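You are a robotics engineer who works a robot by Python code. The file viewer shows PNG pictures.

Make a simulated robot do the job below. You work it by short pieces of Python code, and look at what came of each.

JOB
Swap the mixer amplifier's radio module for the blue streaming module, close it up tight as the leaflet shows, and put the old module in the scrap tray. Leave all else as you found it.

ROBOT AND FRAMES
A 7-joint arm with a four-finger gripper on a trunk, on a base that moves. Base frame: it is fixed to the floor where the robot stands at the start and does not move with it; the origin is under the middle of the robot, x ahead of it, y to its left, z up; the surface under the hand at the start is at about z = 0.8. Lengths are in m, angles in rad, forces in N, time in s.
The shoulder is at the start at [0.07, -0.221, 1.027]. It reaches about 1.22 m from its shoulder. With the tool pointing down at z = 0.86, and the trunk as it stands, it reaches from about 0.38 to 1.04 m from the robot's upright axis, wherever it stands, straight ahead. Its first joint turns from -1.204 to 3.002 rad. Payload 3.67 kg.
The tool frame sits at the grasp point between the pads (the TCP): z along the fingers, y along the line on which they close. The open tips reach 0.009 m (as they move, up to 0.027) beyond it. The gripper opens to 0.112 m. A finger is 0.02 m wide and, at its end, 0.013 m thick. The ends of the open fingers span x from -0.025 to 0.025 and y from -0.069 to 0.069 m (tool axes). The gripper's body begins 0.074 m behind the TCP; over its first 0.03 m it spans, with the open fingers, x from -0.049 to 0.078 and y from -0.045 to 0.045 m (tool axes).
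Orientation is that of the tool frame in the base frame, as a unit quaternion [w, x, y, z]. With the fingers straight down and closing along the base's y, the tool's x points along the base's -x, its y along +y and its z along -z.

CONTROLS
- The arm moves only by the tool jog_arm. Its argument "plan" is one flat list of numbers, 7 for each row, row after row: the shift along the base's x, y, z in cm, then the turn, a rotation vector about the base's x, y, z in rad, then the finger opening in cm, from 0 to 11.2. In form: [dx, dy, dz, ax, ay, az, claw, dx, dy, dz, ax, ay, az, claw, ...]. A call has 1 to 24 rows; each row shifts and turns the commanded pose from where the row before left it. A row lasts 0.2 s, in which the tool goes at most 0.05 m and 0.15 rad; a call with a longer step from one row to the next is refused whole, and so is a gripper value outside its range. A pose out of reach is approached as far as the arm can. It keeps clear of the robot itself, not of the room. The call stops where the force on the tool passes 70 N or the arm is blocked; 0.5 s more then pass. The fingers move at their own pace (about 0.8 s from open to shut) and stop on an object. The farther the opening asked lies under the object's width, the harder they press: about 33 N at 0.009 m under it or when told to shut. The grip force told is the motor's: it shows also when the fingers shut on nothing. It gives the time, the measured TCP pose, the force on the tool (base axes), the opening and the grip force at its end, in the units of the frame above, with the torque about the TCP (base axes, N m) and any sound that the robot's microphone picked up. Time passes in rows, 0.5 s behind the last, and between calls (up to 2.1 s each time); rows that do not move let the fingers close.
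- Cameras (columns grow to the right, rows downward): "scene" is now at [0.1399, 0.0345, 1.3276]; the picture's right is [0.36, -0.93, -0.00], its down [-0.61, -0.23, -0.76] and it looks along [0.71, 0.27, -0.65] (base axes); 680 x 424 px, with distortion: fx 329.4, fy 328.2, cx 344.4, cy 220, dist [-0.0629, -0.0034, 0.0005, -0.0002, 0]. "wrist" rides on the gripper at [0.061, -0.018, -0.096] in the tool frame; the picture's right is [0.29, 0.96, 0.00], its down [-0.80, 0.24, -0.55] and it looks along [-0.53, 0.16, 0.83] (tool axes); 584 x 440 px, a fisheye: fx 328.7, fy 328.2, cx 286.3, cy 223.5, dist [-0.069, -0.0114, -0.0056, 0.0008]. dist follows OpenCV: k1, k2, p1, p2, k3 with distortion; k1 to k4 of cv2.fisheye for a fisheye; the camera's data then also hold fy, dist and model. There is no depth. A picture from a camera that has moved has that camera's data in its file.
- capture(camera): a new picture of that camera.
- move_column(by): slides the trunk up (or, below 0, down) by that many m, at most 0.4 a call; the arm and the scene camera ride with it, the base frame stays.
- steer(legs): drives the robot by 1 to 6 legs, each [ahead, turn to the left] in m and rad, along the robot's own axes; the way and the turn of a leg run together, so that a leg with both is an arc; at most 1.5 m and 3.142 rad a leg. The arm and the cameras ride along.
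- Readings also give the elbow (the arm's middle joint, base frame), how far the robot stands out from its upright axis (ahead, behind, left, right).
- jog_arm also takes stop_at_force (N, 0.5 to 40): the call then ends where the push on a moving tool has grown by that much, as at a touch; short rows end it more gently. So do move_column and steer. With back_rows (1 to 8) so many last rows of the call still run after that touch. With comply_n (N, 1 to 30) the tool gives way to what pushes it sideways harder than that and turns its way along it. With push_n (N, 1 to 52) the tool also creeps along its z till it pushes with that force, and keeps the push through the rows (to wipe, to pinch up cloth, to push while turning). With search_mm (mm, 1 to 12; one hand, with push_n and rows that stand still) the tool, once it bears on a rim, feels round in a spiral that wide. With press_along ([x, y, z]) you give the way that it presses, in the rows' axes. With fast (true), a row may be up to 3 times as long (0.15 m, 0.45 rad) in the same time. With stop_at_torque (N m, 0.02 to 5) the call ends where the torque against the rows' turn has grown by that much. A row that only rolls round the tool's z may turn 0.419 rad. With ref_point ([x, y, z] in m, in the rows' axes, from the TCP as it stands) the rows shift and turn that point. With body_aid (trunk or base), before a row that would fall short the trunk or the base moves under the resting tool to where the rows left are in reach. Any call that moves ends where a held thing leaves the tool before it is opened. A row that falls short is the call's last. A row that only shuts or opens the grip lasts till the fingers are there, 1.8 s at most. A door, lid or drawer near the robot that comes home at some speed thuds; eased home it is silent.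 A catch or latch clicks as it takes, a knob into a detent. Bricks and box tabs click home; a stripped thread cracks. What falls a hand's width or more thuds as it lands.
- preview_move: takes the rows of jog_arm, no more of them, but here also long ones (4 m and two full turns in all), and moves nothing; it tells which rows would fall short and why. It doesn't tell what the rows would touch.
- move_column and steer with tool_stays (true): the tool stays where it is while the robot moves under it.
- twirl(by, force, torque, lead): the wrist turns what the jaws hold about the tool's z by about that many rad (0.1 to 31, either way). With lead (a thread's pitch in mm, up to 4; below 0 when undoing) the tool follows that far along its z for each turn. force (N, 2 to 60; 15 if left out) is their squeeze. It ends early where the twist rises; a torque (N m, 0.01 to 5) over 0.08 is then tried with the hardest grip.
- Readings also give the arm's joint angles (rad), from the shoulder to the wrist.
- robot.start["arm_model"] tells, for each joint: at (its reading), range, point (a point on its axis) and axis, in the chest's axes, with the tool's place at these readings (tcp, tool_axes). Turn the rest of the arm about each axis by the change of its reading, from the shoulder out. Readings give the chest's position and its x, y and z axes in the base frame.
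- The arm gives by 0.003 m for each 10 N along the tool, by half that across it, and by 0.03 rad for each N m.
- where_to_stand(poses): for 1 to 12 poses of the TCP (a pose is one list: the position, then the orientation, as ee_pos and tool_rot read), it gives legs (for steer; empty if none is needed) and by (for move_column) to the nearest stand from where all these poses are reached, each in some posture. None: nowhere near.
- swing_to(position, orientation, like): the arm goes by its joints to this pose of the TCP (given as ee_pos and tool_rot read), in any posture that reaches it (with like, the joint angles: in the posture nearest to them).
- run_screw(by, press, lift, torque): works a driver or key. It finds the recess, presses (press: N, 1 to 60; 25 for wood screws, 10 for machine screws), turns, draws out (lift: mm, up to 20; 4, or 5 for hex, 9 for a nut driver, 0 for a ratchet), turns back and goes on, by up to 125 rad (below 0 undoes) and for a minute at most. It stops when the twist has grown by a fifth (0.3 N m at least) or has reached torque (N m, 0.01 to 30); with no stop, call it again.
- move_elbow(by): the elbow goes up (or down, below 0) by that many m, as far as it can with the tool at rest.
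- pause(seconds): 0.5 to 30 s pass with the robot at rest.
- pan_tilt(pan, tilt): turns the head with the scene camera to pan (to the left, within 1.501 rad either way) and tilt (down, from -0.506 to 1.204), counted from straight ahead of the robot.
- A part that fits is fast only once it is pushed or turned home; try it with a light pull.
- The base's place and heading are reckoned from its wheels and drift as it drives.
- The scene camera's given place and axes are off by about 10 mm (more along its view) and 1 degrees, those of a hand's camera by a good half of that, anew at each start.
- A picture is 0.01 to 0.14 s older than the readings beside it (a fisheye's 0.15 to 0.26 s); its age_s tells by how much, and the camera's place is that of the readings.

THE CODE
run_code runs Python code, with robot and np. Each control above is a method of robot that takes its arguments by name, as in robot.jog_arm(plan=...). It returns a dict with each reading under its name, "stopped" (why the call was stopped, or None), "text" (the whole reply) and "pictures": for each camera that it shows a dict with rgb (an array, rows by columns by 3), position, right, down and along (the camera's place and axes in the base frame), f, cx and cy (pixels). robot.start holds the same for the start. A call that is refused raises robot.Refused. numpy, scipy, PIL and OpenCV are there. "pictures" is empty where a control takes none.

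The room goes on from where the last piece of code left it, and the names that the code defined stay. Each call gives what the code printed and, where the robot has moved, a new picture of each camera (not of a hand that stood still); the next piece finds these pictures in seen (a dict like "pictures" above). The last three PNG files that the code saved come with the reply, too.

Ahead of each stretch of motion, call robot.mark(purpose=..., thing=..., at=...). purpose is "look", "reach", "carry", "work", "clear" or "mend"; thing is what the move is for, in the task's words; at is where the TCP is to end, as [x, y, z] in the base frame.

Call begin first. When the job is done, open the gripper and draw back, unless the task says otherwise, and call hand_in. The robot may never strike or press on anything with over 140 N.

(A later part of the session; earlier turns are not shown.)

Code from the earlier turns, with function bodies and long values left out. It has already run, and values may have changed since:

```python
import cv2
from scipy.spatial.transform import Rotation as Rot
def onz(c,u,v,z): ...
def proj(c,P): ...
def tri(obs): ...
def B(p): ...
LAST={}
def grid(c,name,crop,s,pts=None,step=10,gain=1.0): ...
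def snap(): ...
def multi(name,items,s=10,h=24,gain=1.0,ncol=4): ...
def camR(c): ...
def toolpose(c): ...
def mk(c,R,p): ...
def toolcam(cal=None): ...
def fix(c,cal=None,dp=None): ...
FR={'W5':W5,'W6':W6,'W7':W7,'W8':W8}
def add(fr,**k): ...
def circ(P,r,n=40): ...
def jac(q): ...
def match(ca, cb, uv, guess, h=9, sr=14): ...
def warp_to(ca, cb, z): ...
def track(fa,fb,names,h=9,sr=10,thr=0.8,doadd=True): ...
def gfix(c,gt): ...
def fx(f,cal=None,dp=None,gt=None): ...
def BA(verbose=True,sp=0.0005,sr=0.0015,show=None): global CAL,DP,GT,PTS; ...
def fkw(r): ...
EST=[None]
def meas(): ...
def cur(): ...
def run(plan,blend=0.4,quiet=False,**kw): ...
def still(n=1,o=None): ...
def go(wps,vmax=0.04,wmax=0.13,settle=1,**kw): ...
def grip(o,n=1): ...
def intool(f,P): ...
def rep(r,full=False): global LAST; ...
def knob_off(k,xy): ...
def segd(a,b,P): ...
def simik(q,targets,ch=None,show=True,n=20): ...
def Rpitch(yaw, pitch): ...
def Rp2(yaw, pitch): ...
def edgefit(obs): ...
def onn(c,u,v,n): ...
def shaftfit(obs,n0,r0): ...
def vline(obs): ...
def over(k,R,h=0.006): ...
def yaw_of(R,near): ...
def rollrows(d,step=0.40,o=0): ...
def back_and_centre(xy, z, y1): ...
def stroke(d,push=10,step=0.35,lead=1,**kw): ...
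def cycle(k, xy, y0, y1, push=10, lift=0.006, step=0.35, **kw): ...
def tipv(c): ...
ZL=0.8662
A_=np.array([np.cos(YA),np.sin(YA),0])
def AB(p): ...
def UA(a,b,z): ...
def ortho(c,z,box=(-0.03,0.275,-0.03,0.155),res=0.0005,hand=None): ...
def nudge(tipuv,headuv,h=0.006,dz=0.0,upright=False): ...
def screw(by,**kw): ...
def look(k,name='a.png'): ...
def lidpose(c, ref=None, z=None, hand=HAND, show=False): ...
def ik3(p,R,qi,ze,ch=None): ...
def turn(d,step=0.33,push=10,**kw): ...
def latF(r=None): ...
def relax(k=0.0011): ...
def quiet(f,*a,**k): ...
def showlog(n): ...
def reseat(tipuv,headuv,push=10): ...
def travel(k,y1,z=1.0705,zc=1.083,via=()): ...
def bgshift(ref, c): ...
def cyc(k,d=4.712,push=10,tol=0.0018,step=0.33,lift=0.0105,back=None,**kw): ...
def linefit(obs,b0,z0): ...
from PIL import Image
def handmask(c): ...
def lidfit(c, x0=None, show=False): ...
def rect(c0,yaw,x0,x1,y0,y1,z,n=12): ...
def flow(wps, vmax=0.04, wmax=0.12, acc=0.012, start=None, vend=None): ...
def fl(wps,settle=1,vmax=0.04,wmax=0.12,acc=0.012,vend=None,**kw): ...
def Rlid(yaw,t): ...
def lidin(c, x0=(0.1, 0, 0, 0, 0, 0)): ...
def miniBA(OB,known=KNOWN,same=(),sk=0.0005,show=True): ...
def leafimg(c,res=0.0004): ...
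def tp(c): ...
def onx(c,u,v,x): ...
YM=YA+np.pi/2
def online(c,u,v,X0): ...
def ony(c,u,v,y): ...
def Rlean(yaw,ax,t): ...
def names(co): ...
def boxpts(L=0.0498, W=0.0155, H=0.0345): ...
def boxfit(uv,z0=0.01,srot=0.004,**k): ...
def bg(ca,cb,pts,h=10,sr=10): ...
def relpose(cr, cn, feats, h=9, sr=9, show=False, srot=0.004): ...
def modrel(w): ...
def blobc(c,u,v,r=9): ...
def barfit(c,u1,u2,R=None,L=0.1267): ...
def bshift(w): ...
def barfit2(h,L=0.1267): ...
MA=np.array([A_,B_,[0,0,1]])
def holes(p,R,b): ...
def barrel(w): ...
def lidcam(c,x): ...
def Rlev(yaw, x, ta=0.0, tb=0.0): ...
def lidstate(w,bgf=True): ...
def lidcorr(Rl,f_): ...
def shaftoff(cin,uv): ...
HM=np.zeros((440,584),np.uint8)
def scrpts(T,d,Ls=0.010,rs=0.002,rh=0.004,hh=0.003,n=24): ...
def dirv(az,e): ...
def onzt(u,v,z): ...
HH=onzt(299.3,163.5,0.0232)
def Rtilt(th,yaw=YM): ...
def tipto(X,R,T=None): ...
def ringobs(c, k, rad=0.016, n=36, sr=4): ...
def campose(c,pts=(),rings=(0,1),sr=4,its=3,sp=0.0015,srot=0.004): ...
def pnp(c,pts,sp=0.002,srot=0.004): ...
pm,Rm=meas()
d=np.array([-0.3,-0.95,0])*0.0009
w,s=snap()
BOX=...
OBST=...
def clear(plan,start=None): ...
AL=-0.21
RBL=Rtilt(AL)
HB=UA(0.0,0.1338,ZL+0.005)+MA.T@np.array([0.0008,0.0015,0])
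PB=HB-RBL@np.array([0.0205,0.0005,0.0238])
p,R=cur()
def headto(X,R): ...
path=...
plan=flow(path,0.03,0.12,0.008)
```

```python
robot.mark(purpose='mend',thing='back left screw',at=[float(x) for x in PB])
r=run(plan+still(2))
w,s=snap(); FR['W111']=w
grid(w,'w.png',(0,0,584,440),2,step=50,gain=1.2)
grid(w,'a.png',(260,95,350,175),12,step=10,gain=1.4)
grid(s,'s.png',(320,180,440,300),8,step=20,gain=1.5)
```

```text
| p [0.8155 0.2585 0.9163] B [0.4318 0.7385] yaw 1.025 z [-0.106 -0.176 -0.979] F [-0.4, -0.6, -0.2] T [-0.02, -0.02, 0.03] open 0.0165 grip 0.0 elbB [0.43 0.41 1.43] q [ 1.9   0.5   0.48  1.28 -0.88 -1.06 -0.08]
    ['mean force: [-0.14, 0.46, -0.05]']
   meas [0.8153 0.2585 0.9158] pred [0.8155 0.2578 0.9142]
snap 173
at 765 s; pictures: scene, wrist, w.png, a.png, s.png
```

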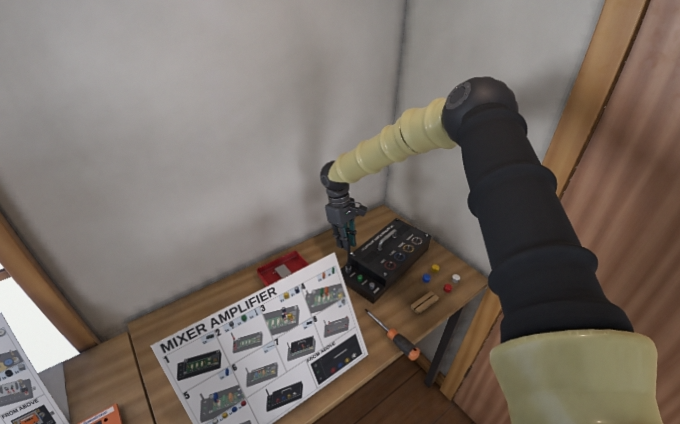

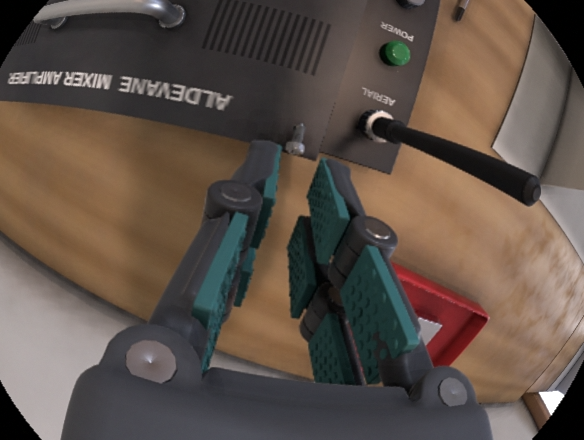

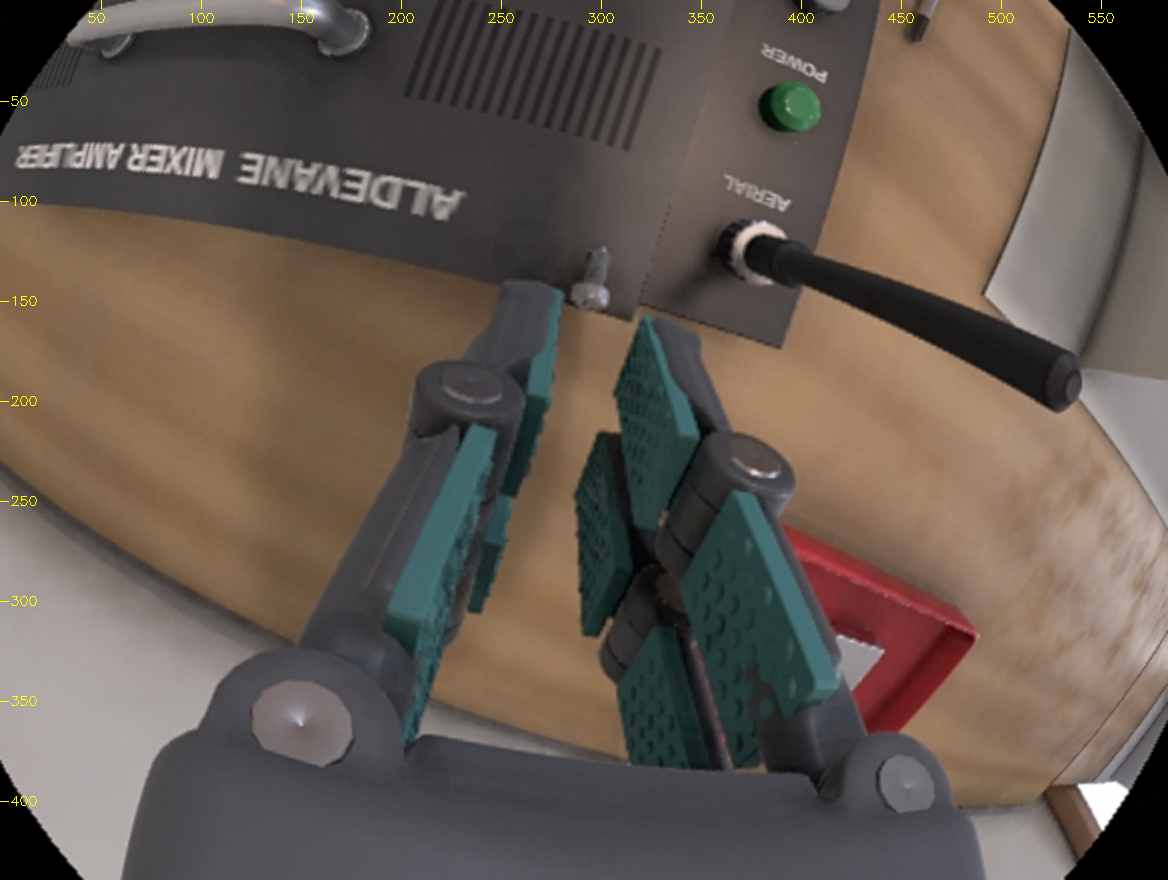

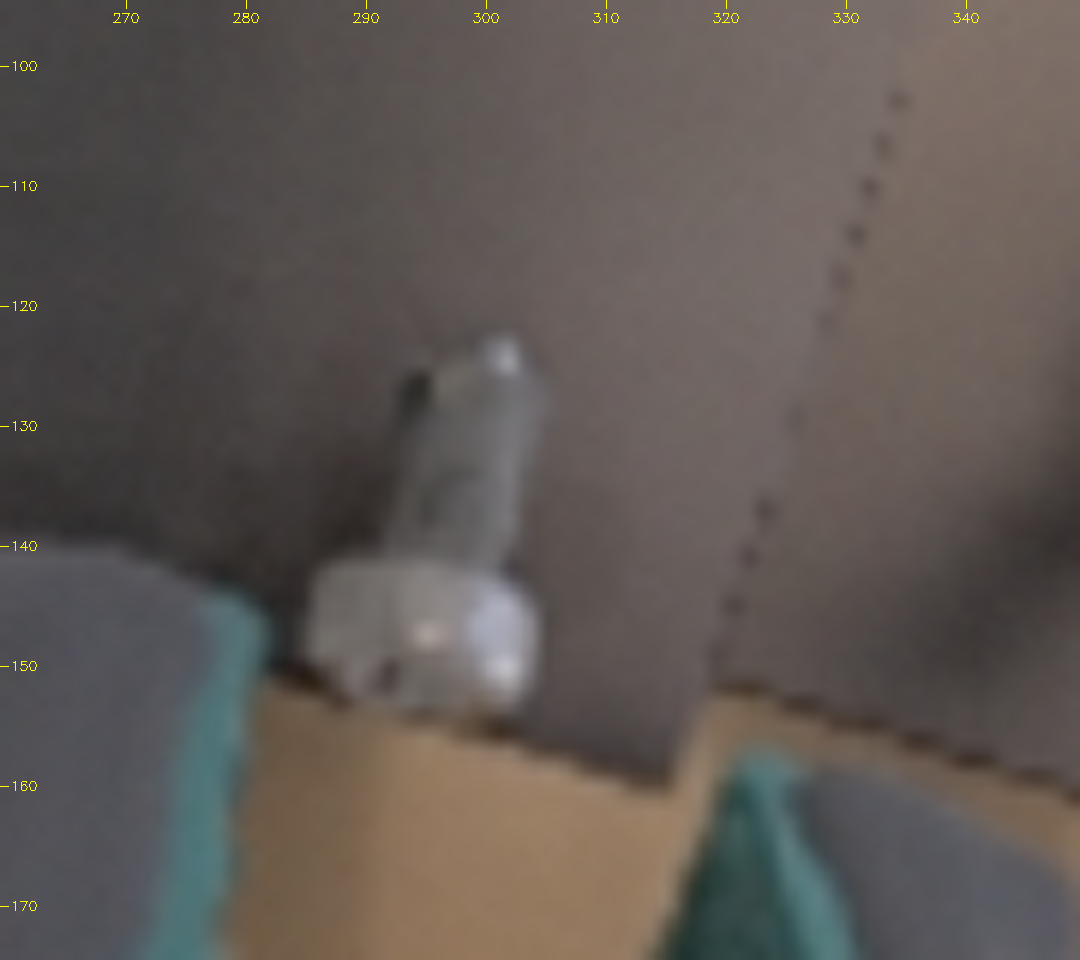

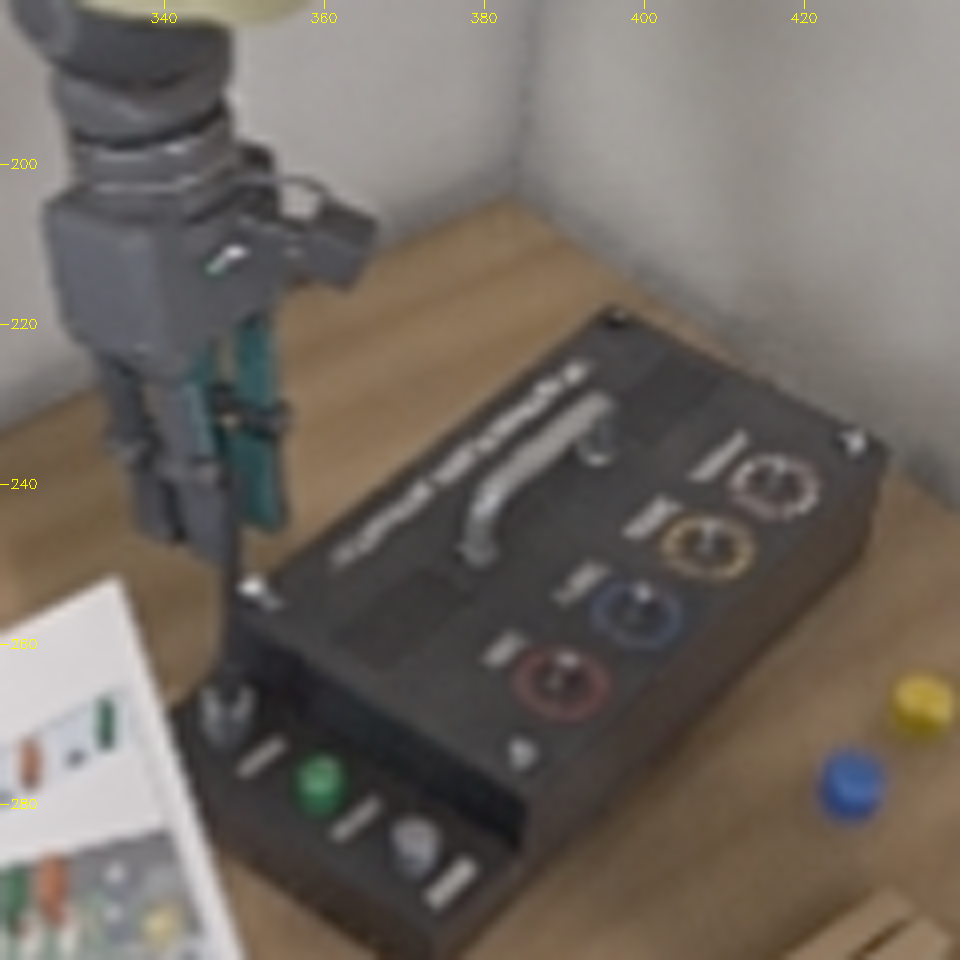

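```python
c=lidpose(fix(w),hand=HM,show=True); c111=c
pv,Rv=tp(c); pm,Rm=meas(); print('seen TCP',AB(pv).round(4),'meas',AB(pm).round(4),'fix',AB(tp(fix(w))[0]).round(4))
for nm,u,v,dz in (('head',294.7,147.3,.0048),('tip',300.5,122.5,.0004),('hole',299,128.5,0),('corner',315.5,160.5,0),('edge',283,151.3,0)): print(nm,(AB(onz(c,u,v,ZL+dz))*1000).round(1))
print('ant top',AB(tri([(c,534,189),(fix(FR['W66']),388,17)])[0]).round(4))
HBs=onz(c,294.7,147.3,ZL+0.0048)
tgt=HBs-RBL@np.array([0.0203,0.0005,0.0240]); d=tgt-pv; print('move',(MA@d*1000).round(1))
# gap between the fingertips' line and the lid's back edge
E=UA(0.008,0.1372,ZL); print('edge in tool',(RBL.T@(E-tgt)*1000).round(1))
```

```text
0.046 0.12 1.2 0.4 0.91
0.1 0.12 0.3 0.2 0.88
0.15 0.12 -0.7 0.1 0.91
lidpose 3 [-0.0002 -0.0001  0.0017 -0.0015  0.0004  0.0023] rms 0.19
seen TCP [-0.0009  0.1602  0.9176] meas [0.0008 0.1608 0.9158] fix [0.0006 0.1607 0.9153]
head [ -1.1 133.4 871. ]
tip [ -0.7 120.9 866.6]
hole [ -0.9 124.1 866.2]
corner [-13.9 137.6 866.2]
edge [  3.4 137.6 866.2]
ant top [-0.0414  0.1095  0.9796]
move [  0.4  -1.9 -27.4]
edge in tool [15.6 -8.6 27.9]
at 765 s; pictures: none, as the robot has not moved
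```

```python
EST[0]=(pm,Rm); P=pm+d; P[2]=0.8897
r=go([(P+[0,0,0.010],RBL,1.7,0.009),(P+[0,0,0.003],RBL,1.7,0.0035),(P,RBL,1.7,0.0015)],settle=2,stop_at_force=2.5)
w,s=snap(); FR['W112']=w
FG=[(u,v,ZL) for u,v in ((220,100),(200,98),(180,95),(160,91),(140,87),(120,84),(100,82),(80,80),(60,79),(40,78),(208,44),(235,55),(265,62),(295,70),(314,70),(322,28),(290,18),(255,8),(312,157))]
c=relpose(c111,fix(w),FG); c112=c; pv,Rv=tp(c); print('seen TCP',AB(pv).round(4),'meas',AB(meas()[0]).round(4))
print('head in tool',(Rv.T@(HBs-pv)*1000).round(1),'edge',(Rv.T@(UA(0.008,0.1376,ZL)-pv)*1000).round(1))
grid(w,'a.png',(260,110,350,190),12,step=10,gain=1.4,pts=proj(toolcam(),[(0.0205,0.0005,0.0240)]))
```

```text
STOP stopped in row 8: the force on the tool changed by as much as was asked; the commanded pose now lies on the row's line, as far along as the tool got | p [0.8155 0.2549 0.8904] B [0.4342 0.7359] yaw 1.018 z [-0.105 -0.175 -0.979] F [0.4, 0.1, 1.9] T [-0.03, 0.0, 0.03] open 0.0165 grip 0.1 elbB [0.43 0.41 1.41] q [ 1.86  0.51  0.48  1.26 -0.9  -1.04 -0.07]
    ['mean force: [1.23, -0.05, 1.88]']
   meas [0.8158 0.2551 0.8904] pred [0.8146 0.2567 0.8897]
snap 174
relpose 17 rms 2.26 
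seen TCP [0.0003 0.1576 0.8921] meas [0.003  0.1581 0.8904]
head in tool [19.4  1.3 25.6] edge [14.3 -7.7 29.4]
at 767 s; pictures: scene, wrist, a.png
```

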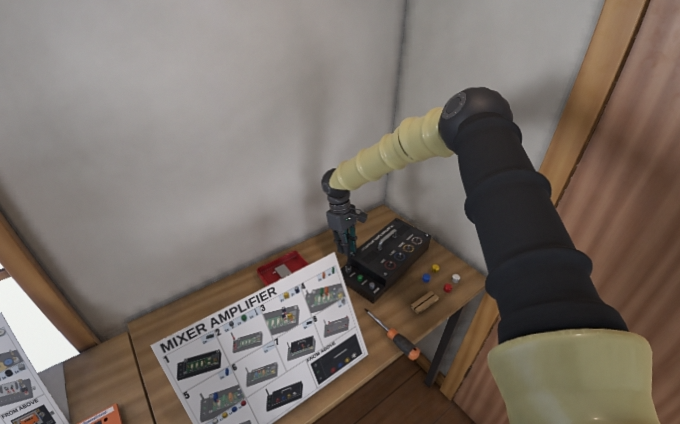

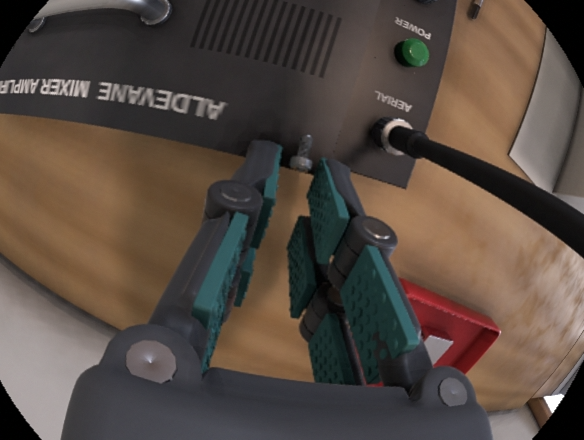

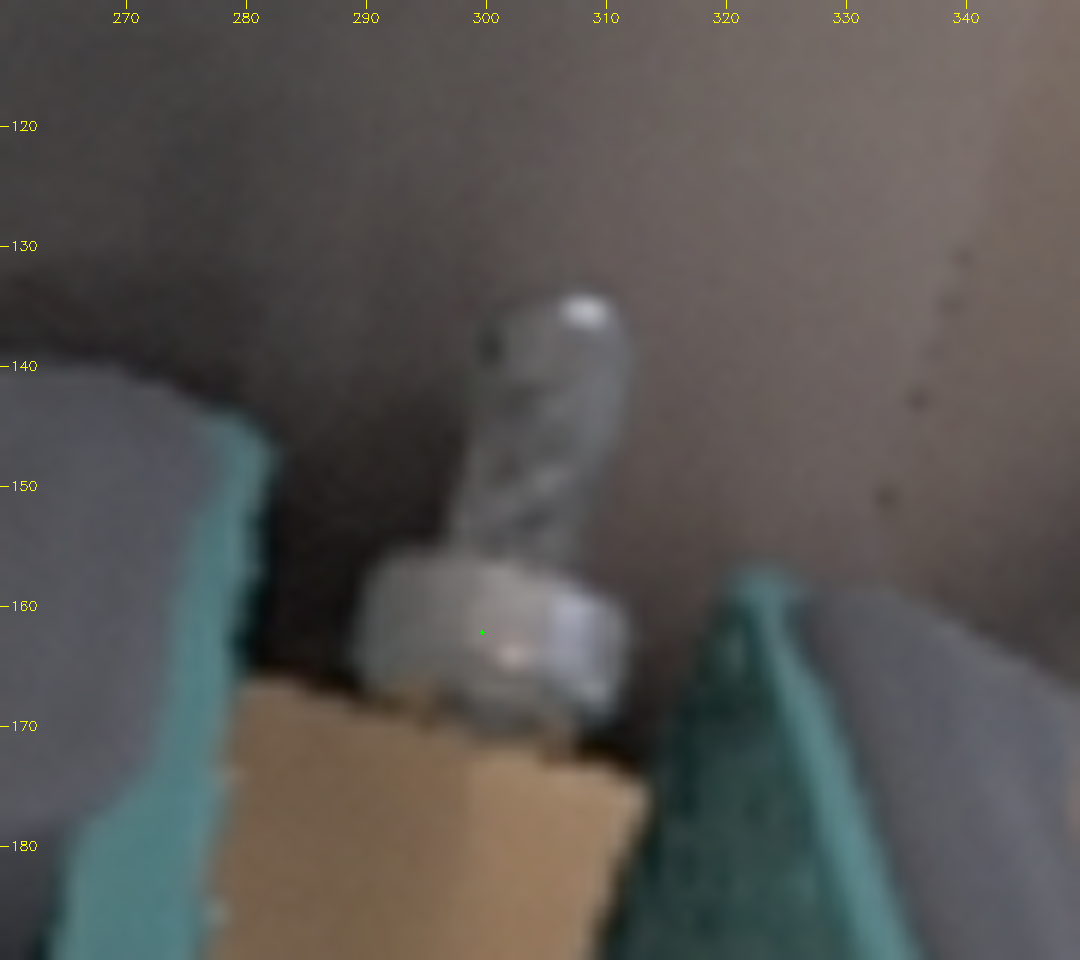

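```python
run([[0,0,0.07,0,0,0,1.7]]+still(1,0.55),blend=0)
w,s=snap(); FR['W113']=w
grid(w,'a.png',(260,110,350,190),12,step=10,gain=1.4,pts=proj(toolcam(),[(0.0205,0.0005,0.0240)]))
```

```text
| p [0.814  0.2556 0.8903] B [0.4326 0.7354] yaw 1.018 z [-0.108 -0.174 -0.979] F [0.3, -0.3, 0.6] T [-0.01, 0.0, -0.03] open 0.0091 grip 10.9 elbB [0.43 0.41 1.41] q [ 1.86  0.51  0.48  1.26 -0.89 -1.04 -0.07]
   meas [0.8142 0.2553 0.8904] pred [0.8158 0.2551 0.8911]
snap 175
at 768 s; pictures: scene, wrist, a.png
```

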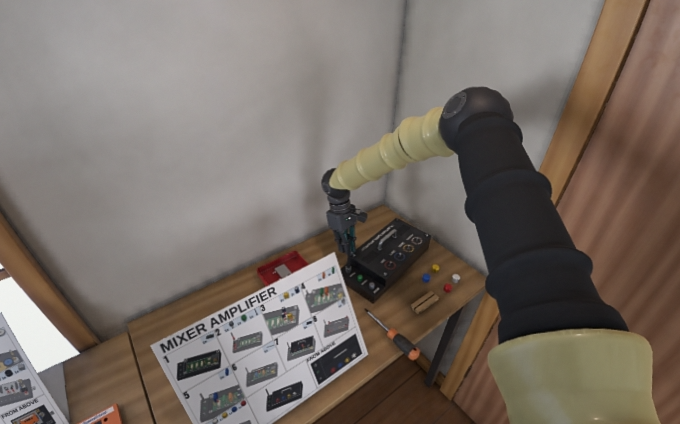

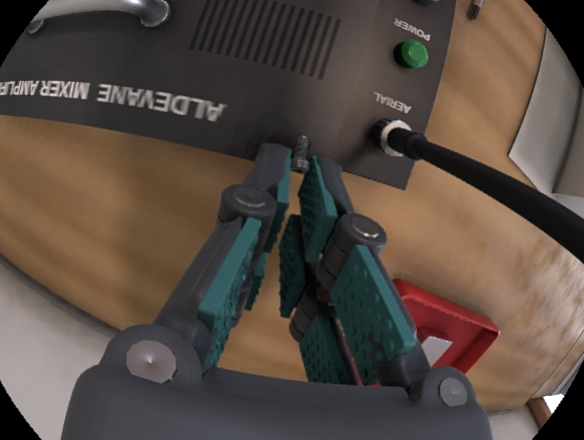

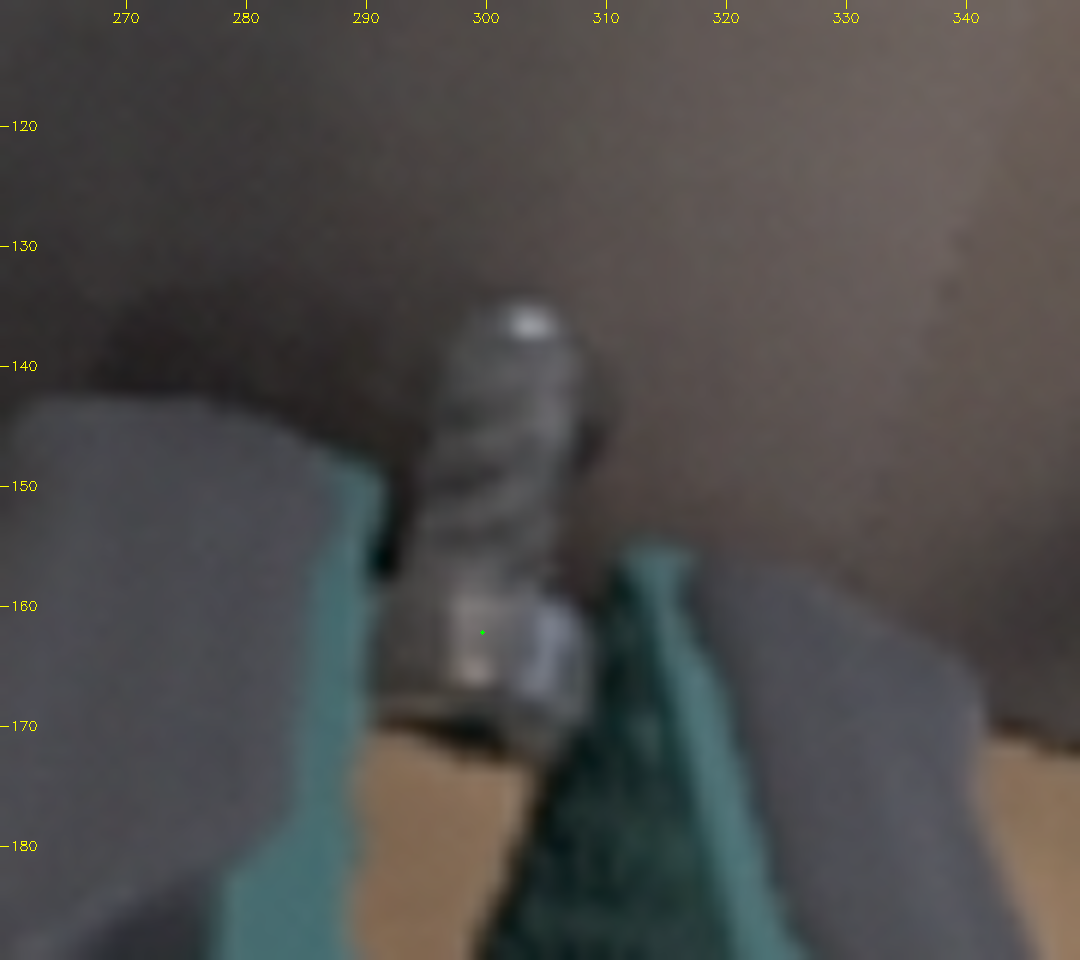

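```python
def mcam(c,p,R): t=toolcam(); return mk(c,R@camR(t),p+R@t['position'])
pm,Rm=meas(); EST[0]=(pm,Rm)
HoleB=onz(mcam(w,pm,Rm),304.2,142,ZL); print(AB(HoleB).round(4))
HHB=onzt(298.3,164.3,0.0238); TTB=onzt(303.7,134.5,0.0287); print(HHB*1000,TTB*1000,np.linalg.norm(TTB-HHB))
OBST['ant']=(np.array([UA(-0.0415,0.110,z) for z in np.arange(0.84,0.979,0.004)]),0.005)
T0w=pm+Rm@TTB; th1=0.96
def wp(X,th,yaw): R=Rtilt(th,yaw); return (X-R@TTB,R,None)
path=[wp(T0w+[0,0,0.008],AL,YM),wp(T0w+0.018*A_+[0,0,0.022],-0.05,1.2),wp(HoleB+0.022*A_+[0,0,0.024],0.3,1.4),wp(HoleB+0.012*A_+[0,0,0.016],0.68,1.42),wp(HoleB+[0,0,0.006],th1,1.42)]
simik(LAST['joint angles'],path)
plan=flow(path,0.02,0.09,0.006); print(len(plan),clear(plan),robot.preview_move(plan=[float(x) for r_ in plan for x in r_])['text'][:200])
print('inserted',clear([[0,0,-0.6,0,0,0,0],[-.1,-.3,-0.5,0,0,0,0]],start=path[-1][:2]))
pe,Re=path[-1][:2]; print('lowest camera corner above lid',min((pe+Re@np.array([x,y,z]))[2] for x in (0.04,0.092) for y in(-0.042,0.002) for z in(-0.135,-0.08))-0.011-ZL)
```

```text
[0.0009 0.1244 0.8662]
[19.5112  0.204  23.8   ] [31.0969 -0.9618 28.7   ] 0.012633209825884227
[ 1.87  0.51  0.48  1.27 -0.89 -1.05 -0.07] elb [0.43 0.41 1.42] maxr 0.43 fore 0.214 hand 0.228 lim 0.91 j6 1.04
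[ 1.94  0.6   0.5   1.39 -0.99 -0.9  -0.2 ] elb [0.47 0.37 1.44] maxr 0.47 fore 0.218 hand 0.220 lim 0.92 j6 0.90
[ 1.95  0.82  0.59  1.53 -1.05 -0.64 -0.45] elb [0.54 0.28 1.42] maxr 0.54 fore 0.227 hand 0.213 lim 0.98 j6 0.64
[ 1.79  1.06  0.81  1.62 -0.94 -0.41 -0.75] elb [0.59 0.19 1.35] maxr 0.59 fore 0.231 hand 0.214 lim 0.89 j6 0.41
[ 1.41  1.2   1.24  1.64 -0.62 -0.32 -1.23] elb [0.61 0.13 1.26] maxr 0.61 fore 0.247 hand 0.219 lim 0.87 j6 0.32
18 {'ant': 0.004, 'shaft': 0.005, 'handle': 0.026, 'FLscrew': 0.045} every row is in reach
inserted {'ant': 0.004, 'shaft': 0.0, 'handle': 0.02, 'FLscrew': 0.043}
lowest camera corner above lid 0.007450300576103519
at 768 s; pictures: scene, wrist
```

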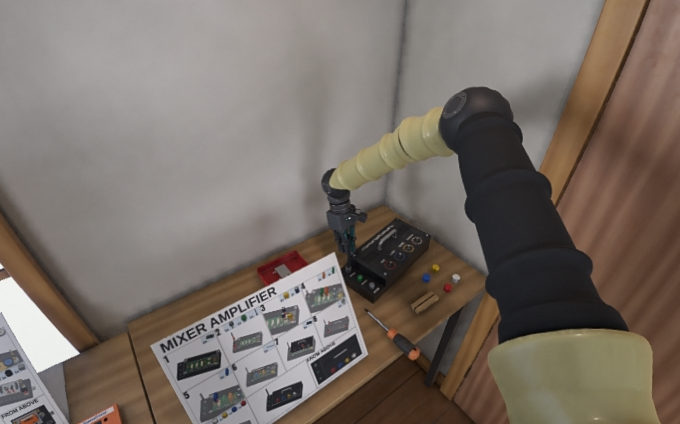

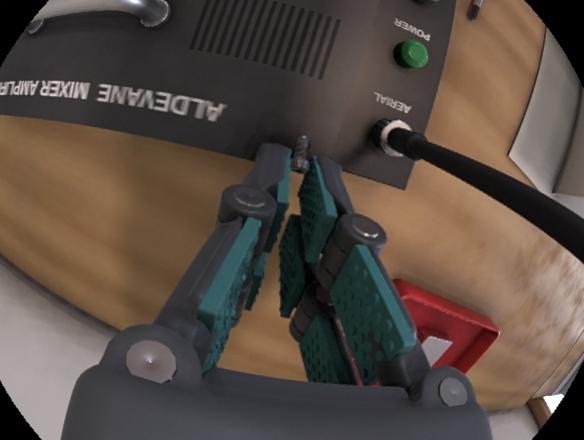

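```python
BOX=[((-0.049,-0.047,-0.16),(0.04,0.047,-0.074)),((-0.028,-0.043,-0.08),(0.028,0.043,-0.06)),((-0.028,-0.035,-0.06),(0.028,0.035,-0.04)),((-0.028,-0.028,-0.04),(0.028,0.028,-0.01)),((-0.025,-0.019,-0.01),(0.025,0.019,0.0275)),((0.04,-0.042,-0.104),(0.079,0.002,-0.082)),((0.04,-0.042,-0.135),(0.092,0.002,-0.104))]
print(clear(plan),clear([[0,0,-0.6,0,0,0,0],[-.1,-.3,-0.5,0,0,0,0]],start=path[-1][:2]))
robot.mark(purpose='mend',thing='back left screw',at=[float(x) for x in path[-1][0]])
r=run(plan+still(2),stop_at_force=6)
w,s=snap(); FR['W114']=w
grid(w,'w.png',(0,0,584,440),2,step=50,gain=1.2)
grid(w,'a.png',(260,100,350,180),12,step=10,gain=1.4)
grid(s,'s.png',(330,190,470,310),8,step=20,gain=1.5)
```

```text
{'ant': 0.011, 'shaft': 0.016, 'handle': 0.028, 'FLscrew': 0.049} {'ant': 0.011, 'shaft': 0.005, 'handle': 0.02, 'FLscrew': 0.043}
 | p [0.7967 0.2232 0.9141] B [0.4415 0.6997] yaw 1.417 z [ 0.127  0.809 -0.574] F [0.1, -0.3, 0.0] T [0.03, 0.02, 0.01] open 0.0091 grip 11.5 elbB [0.61 0.13 1.27] q [ 1.42  1.19  1.23  1.64 -0.61 -0.32 -1.23]
    ['mean force: [0.24, 0.14, 0.18]']
   meas [0.7964 0.2232 0.9142] pred [0.7946 0.222  0.9141]
snap 176
at 772 s; pictures: scene, wrist, w.png, a.png, s.png
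```

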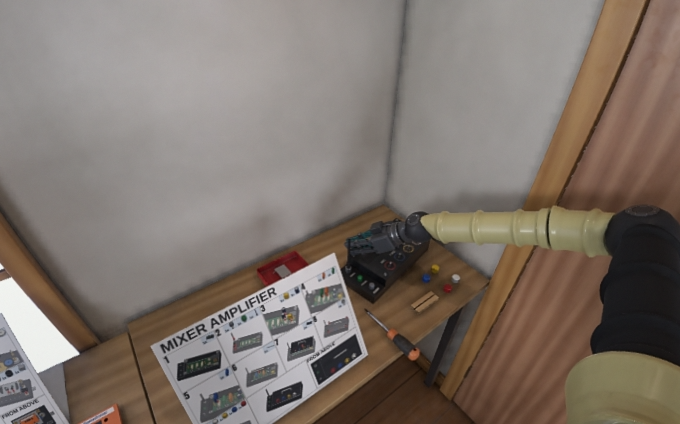

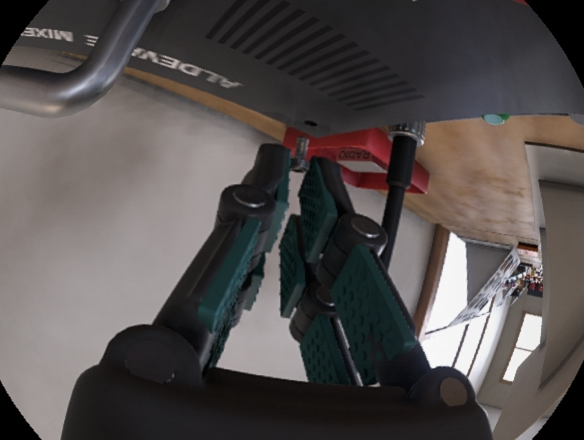

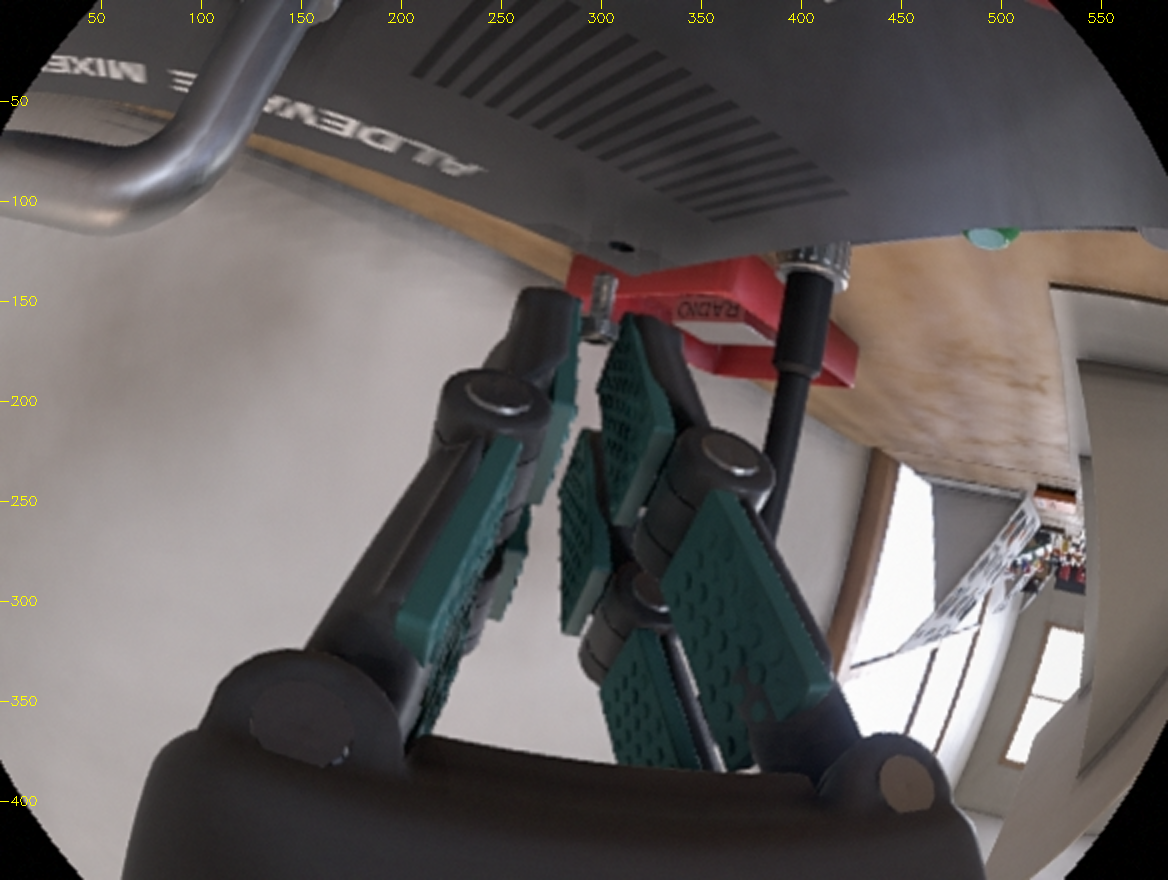

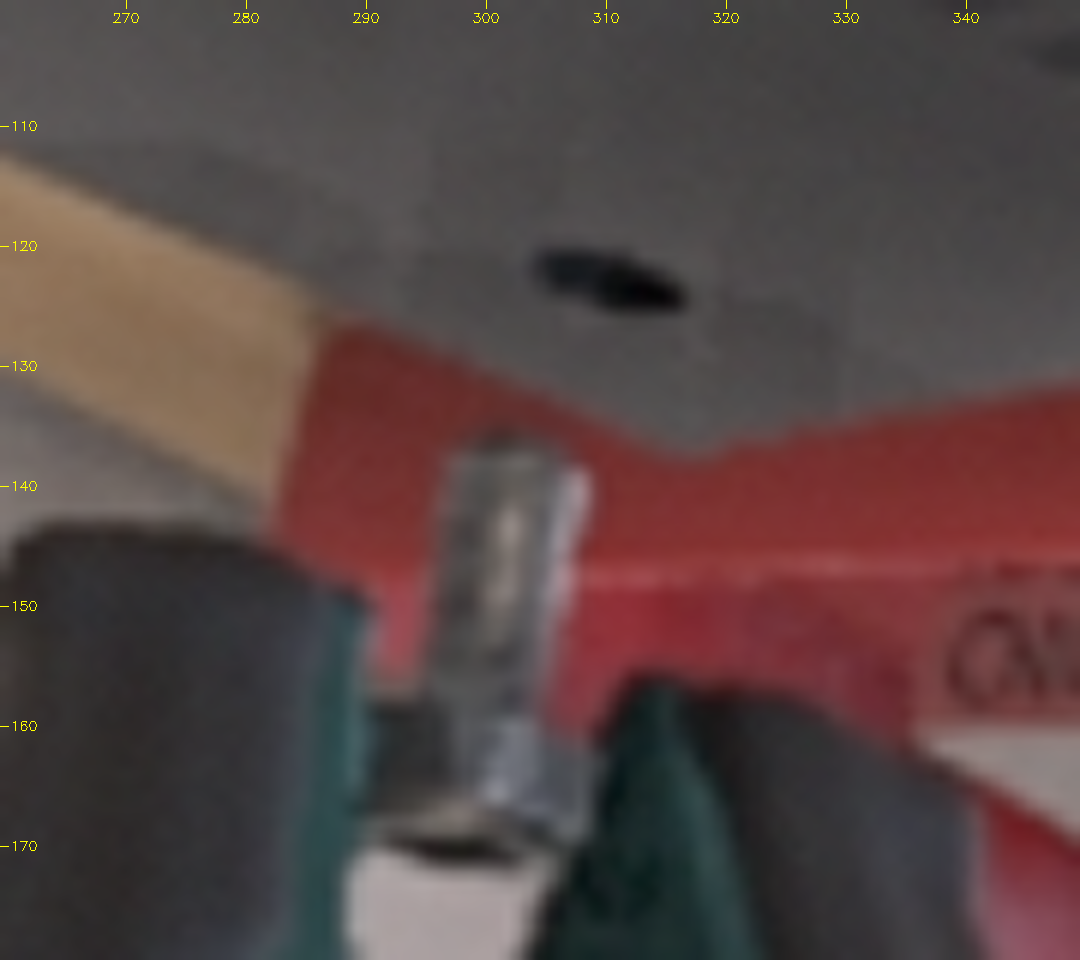

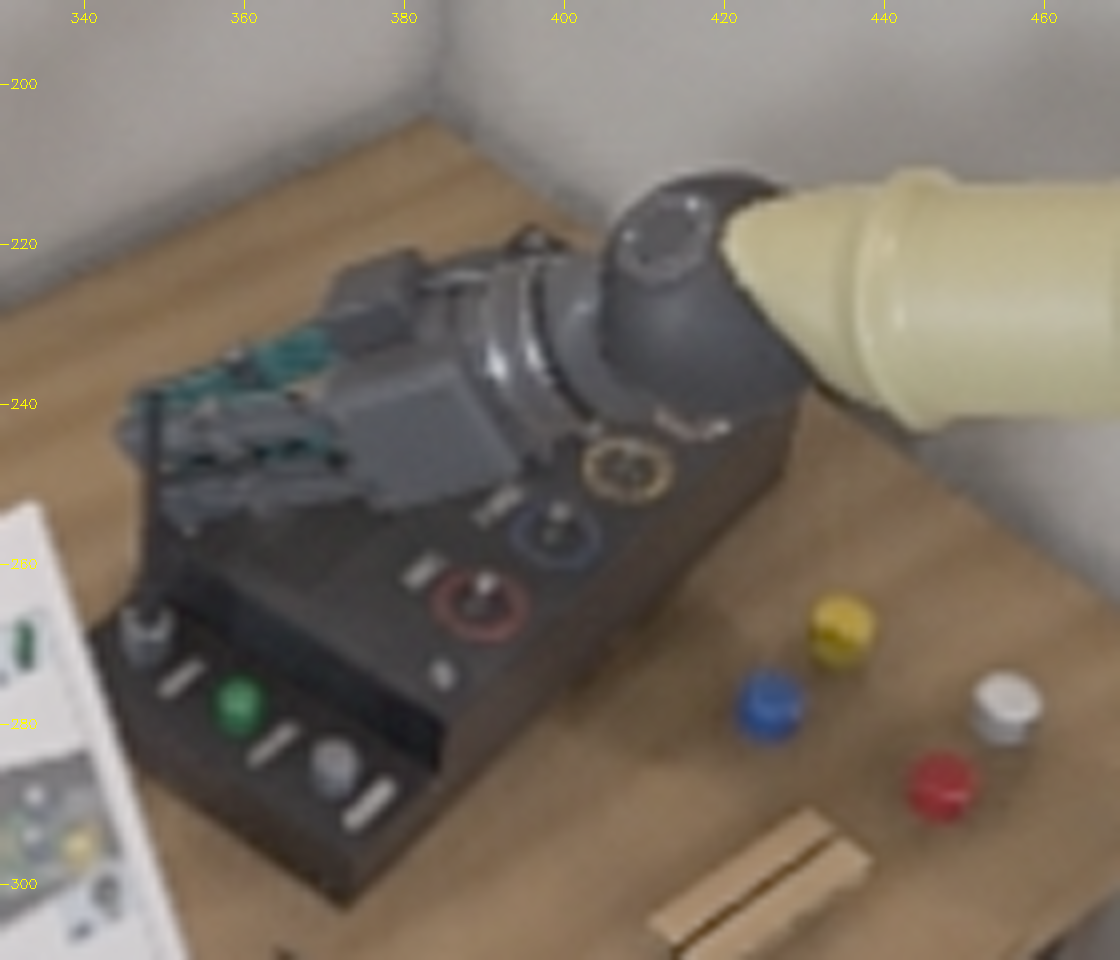

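```python
pm3,Rm3=BARm=(pm.copy(),Rm.copy())   # pose at the grip
c113=mcam(FR['W113'],pm3,Rm3)
print('tip if still on the lid',(Rm3.T@(onz(c113,302.8,135.3,ZL+0.0006)-pm3)*1000).round(1))
pm,Rm=meas()
FG2=[(u,v,ZL) for u,v in ((212,111),(195,107),(178,103),(160,99),(70,88),(55,87),(195,45),(215,52),(235,57),(255,62),(275,66),(295,71),(320,76),(334,22),(315,14))]
c=relpose(c113,mcam(w,pm,Rm),FG2,h=9,sr=8,show=True)
c=pnp(c,[(HoleB,310.2,122.9)],sp=0.0005,srot=0.001) if 0 else c
print('hole px',proj(c,HoleB),'seen (310.2,122.9)', 'hole from here',AB(onz(c,310.2,122.9,ZL)).round(4))
for zt in (0.0287,0.030):
    TTB=onzt(302.3,135.5,zt)
    for nm,(p_,R_) in (('vis',tp(c)),('kin',(pm,Rm))): print(zt,nm,'tip-hole',(MA@(p_+R_@TTB-HoleB)*1000).round(2),'head-hole',(MA@(p_+R_@HHB-HoleB)*1000).round(2))
Image.fromarray(np.hstack([warp_to(c113,c,ZL)['rgb'][:170,100:450],w['rgb'][:170,100:450]])).resize((1400,340),Image.BICUBIC).save('a.png')
```

```text
tip if still on the lid [30.1 -0.9 30.4]
relpose 14 rms 1.85 [-0.1 -0.  -0.1 -0.   0.2 -0.  -0.1 -0.   0.2 -0.   0.2 -0.  -0.1  0.2 -0.1  0.2  0.1 -0.  -0.6  0.2 -8.1 -5.3  0.1 -0.   0.9 -0.   0.1 -0. ]
hole px [[311.0687 123.3122]] seen (310.2,122.9) hole from here [0.0014 0.1244 0.8662]
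0.0287 vis tip-hole [1.9  1.33 6.2 ] head-hole [-0.46  2.84 18.01]
0.0287 kin tip-hole [1.27 2.37 6.58] head-hole [-1.09  3.89 18.39]
0.03 vis tip-hole [1.22 2.45 5.78] head-hole [-0.46  2.84 18.01]
0.03 kin tip-hole [0.59 3.49 6.15] head-hole [-1.09  3.89 18.39]
at 772 s; pictures: a.png
```

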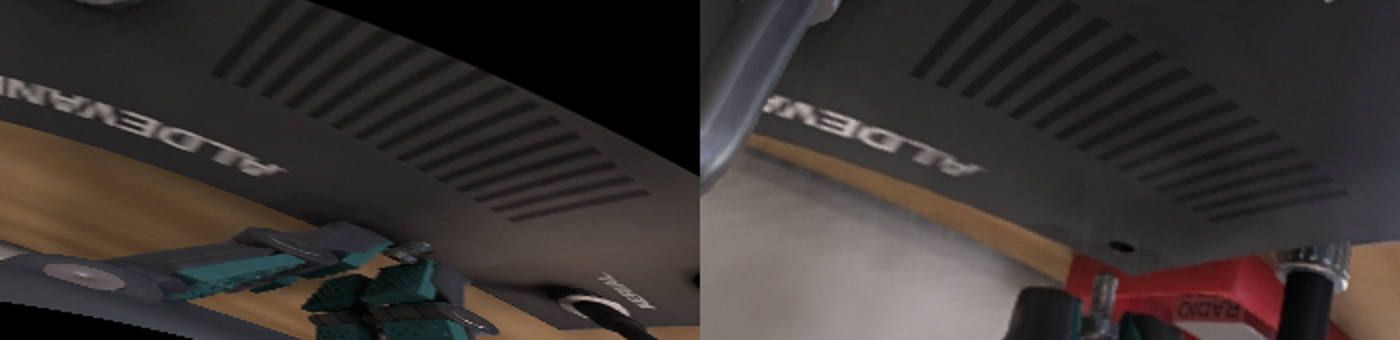

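```python
TTB=onzt(302.3,135.5,0.0298); EST[0]=(pm,Rm)
Rn2=Rm@Rot.from_rotvec([0,0,0.11]).as_matrix()
Tn=pm+Rm@TTB+MA.T@np.array([-0.0008,-0.0022,-0.004])
print('axis after',(MA@(Rn2@(HHB-TTB))*1000).round(1))
r=go([(Tn-Rn2@TTB,Rn2,None)],vmax=0.002,wmax=0.04,settle=2,stop_at_force=3)
def blstate(w):
    p_,R_=meas(); c=relpose(c113,mcam(w,p_,R_),FG2[:10]+FG2[11:],h=9,sr=8); pv,Rv=tp(c); H_=HoleB+0.0005*A_
    print('tip-hole',(MA@(pv+Rv@TTB-H_)*1000).round(2),'head-hole',(MA@(pv+Rv@HHB-H_)*1000).round(2)); 
    grid(w,'a.png',(270,105,340,180),12,step=10,gain=1.5,pts=proj(c,circ(H_,0.0026,12))); return MA@(pv+Rv@TTB-H_)
w,s=snap(); FR['W115']=w; D=blstate(w)
```

```text
axis after [-0.7  1.1 12.2]
 | p [0.7974 0.2202 0.9097] B [0.444 0.698] yaw 1.236 z [ 0.125  0.811 -0.572] F [0.0, -0.1, 0.5] T [-0.03, 0.0, 0.02] open 0.0091 grip 11.8 elbB [0.61 0.13 1.27] q [ 1.42  1.19  1.22  1.63 -0.57 -0.31 -1.17]
    ['mean force: [-0.13, -0.22, 0.18]']
   meas [0.7974 0.2197 0.91  ] pred [0.7978 0.2212 0.9102]
snap 177
relpose 14 rms 1.81 
tip-hole [-1.48 -0.27  2.03] head-hole [-2.23  0.73 14.28]
at 773 s; pictures: scene, wrist, a.png
```

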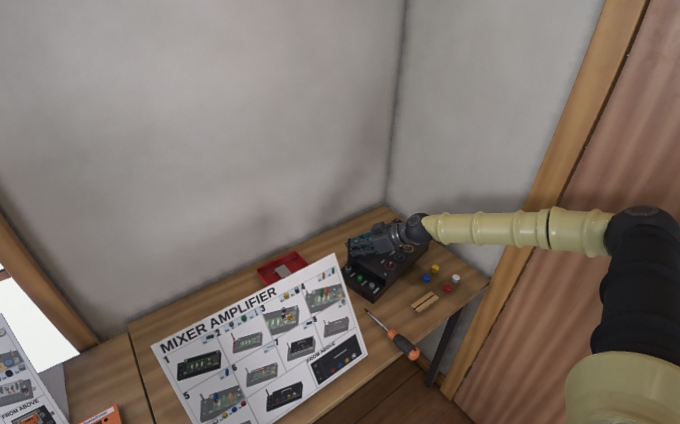

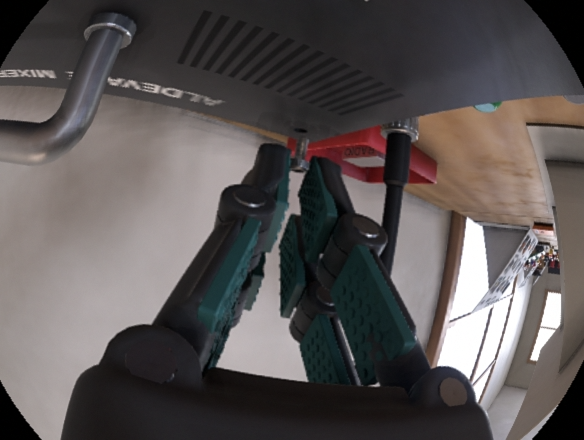

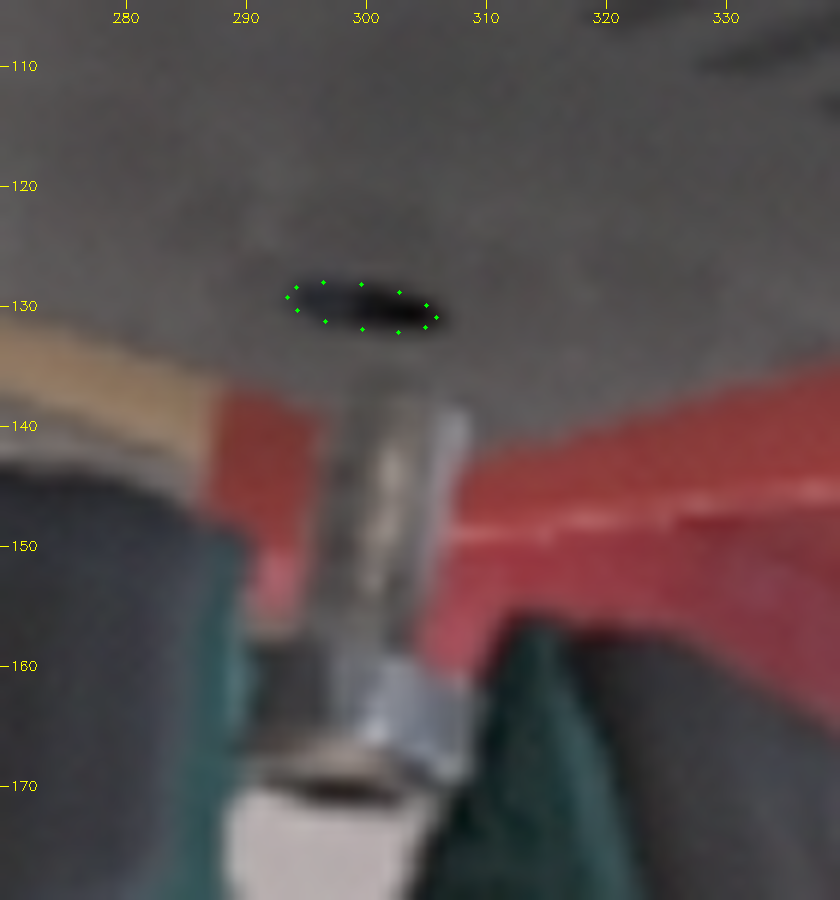

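```python
p,R=cur(); z0=meas()[0][2]; d=MA.T@np.array([0.0013,0.0003,0])
r=go([(p+d+[0,0,-0.0005],R,None),(p+d+[0,0,-0.0065],R,None,0.001)],settle=1,stop_at_force=2.5)
w,s=snap(); FR['W116']=w; print('sank',(z0-meas()[0][2])*1000); D=blstate(w)
```

```text
STOP stopped in row 7: the force on the tool changed by as much as was asked; the commanded pose now lies on the row's line, as far along as the tool got | p [0.7978 0.2209 0.9066] B [0.4438 0.6988] yaw 1.236 z [ 0.125  0.811 -0.572] F [-1.1, -0.2, 0.6] T [-0.02, 0.0, 0.04] open 0.0091 grip 11.7 elbB [0.61 0.13 1.26] q [ 1.4   1.19  1.23  1.62 -0.56 -0.31 -1.19]
   meas [0.798  0.2208 0.9055] pred [0.7989 0.2202 0.9036]
snap 178
sank 4.475787619894311
relpose 14 rms 0.57 
tip-hole [ 0.03  0.52 -3.39] head-hole [-0.7   1.51  8.86]
at 775 s; pictures: scene, wrist, a.png
```

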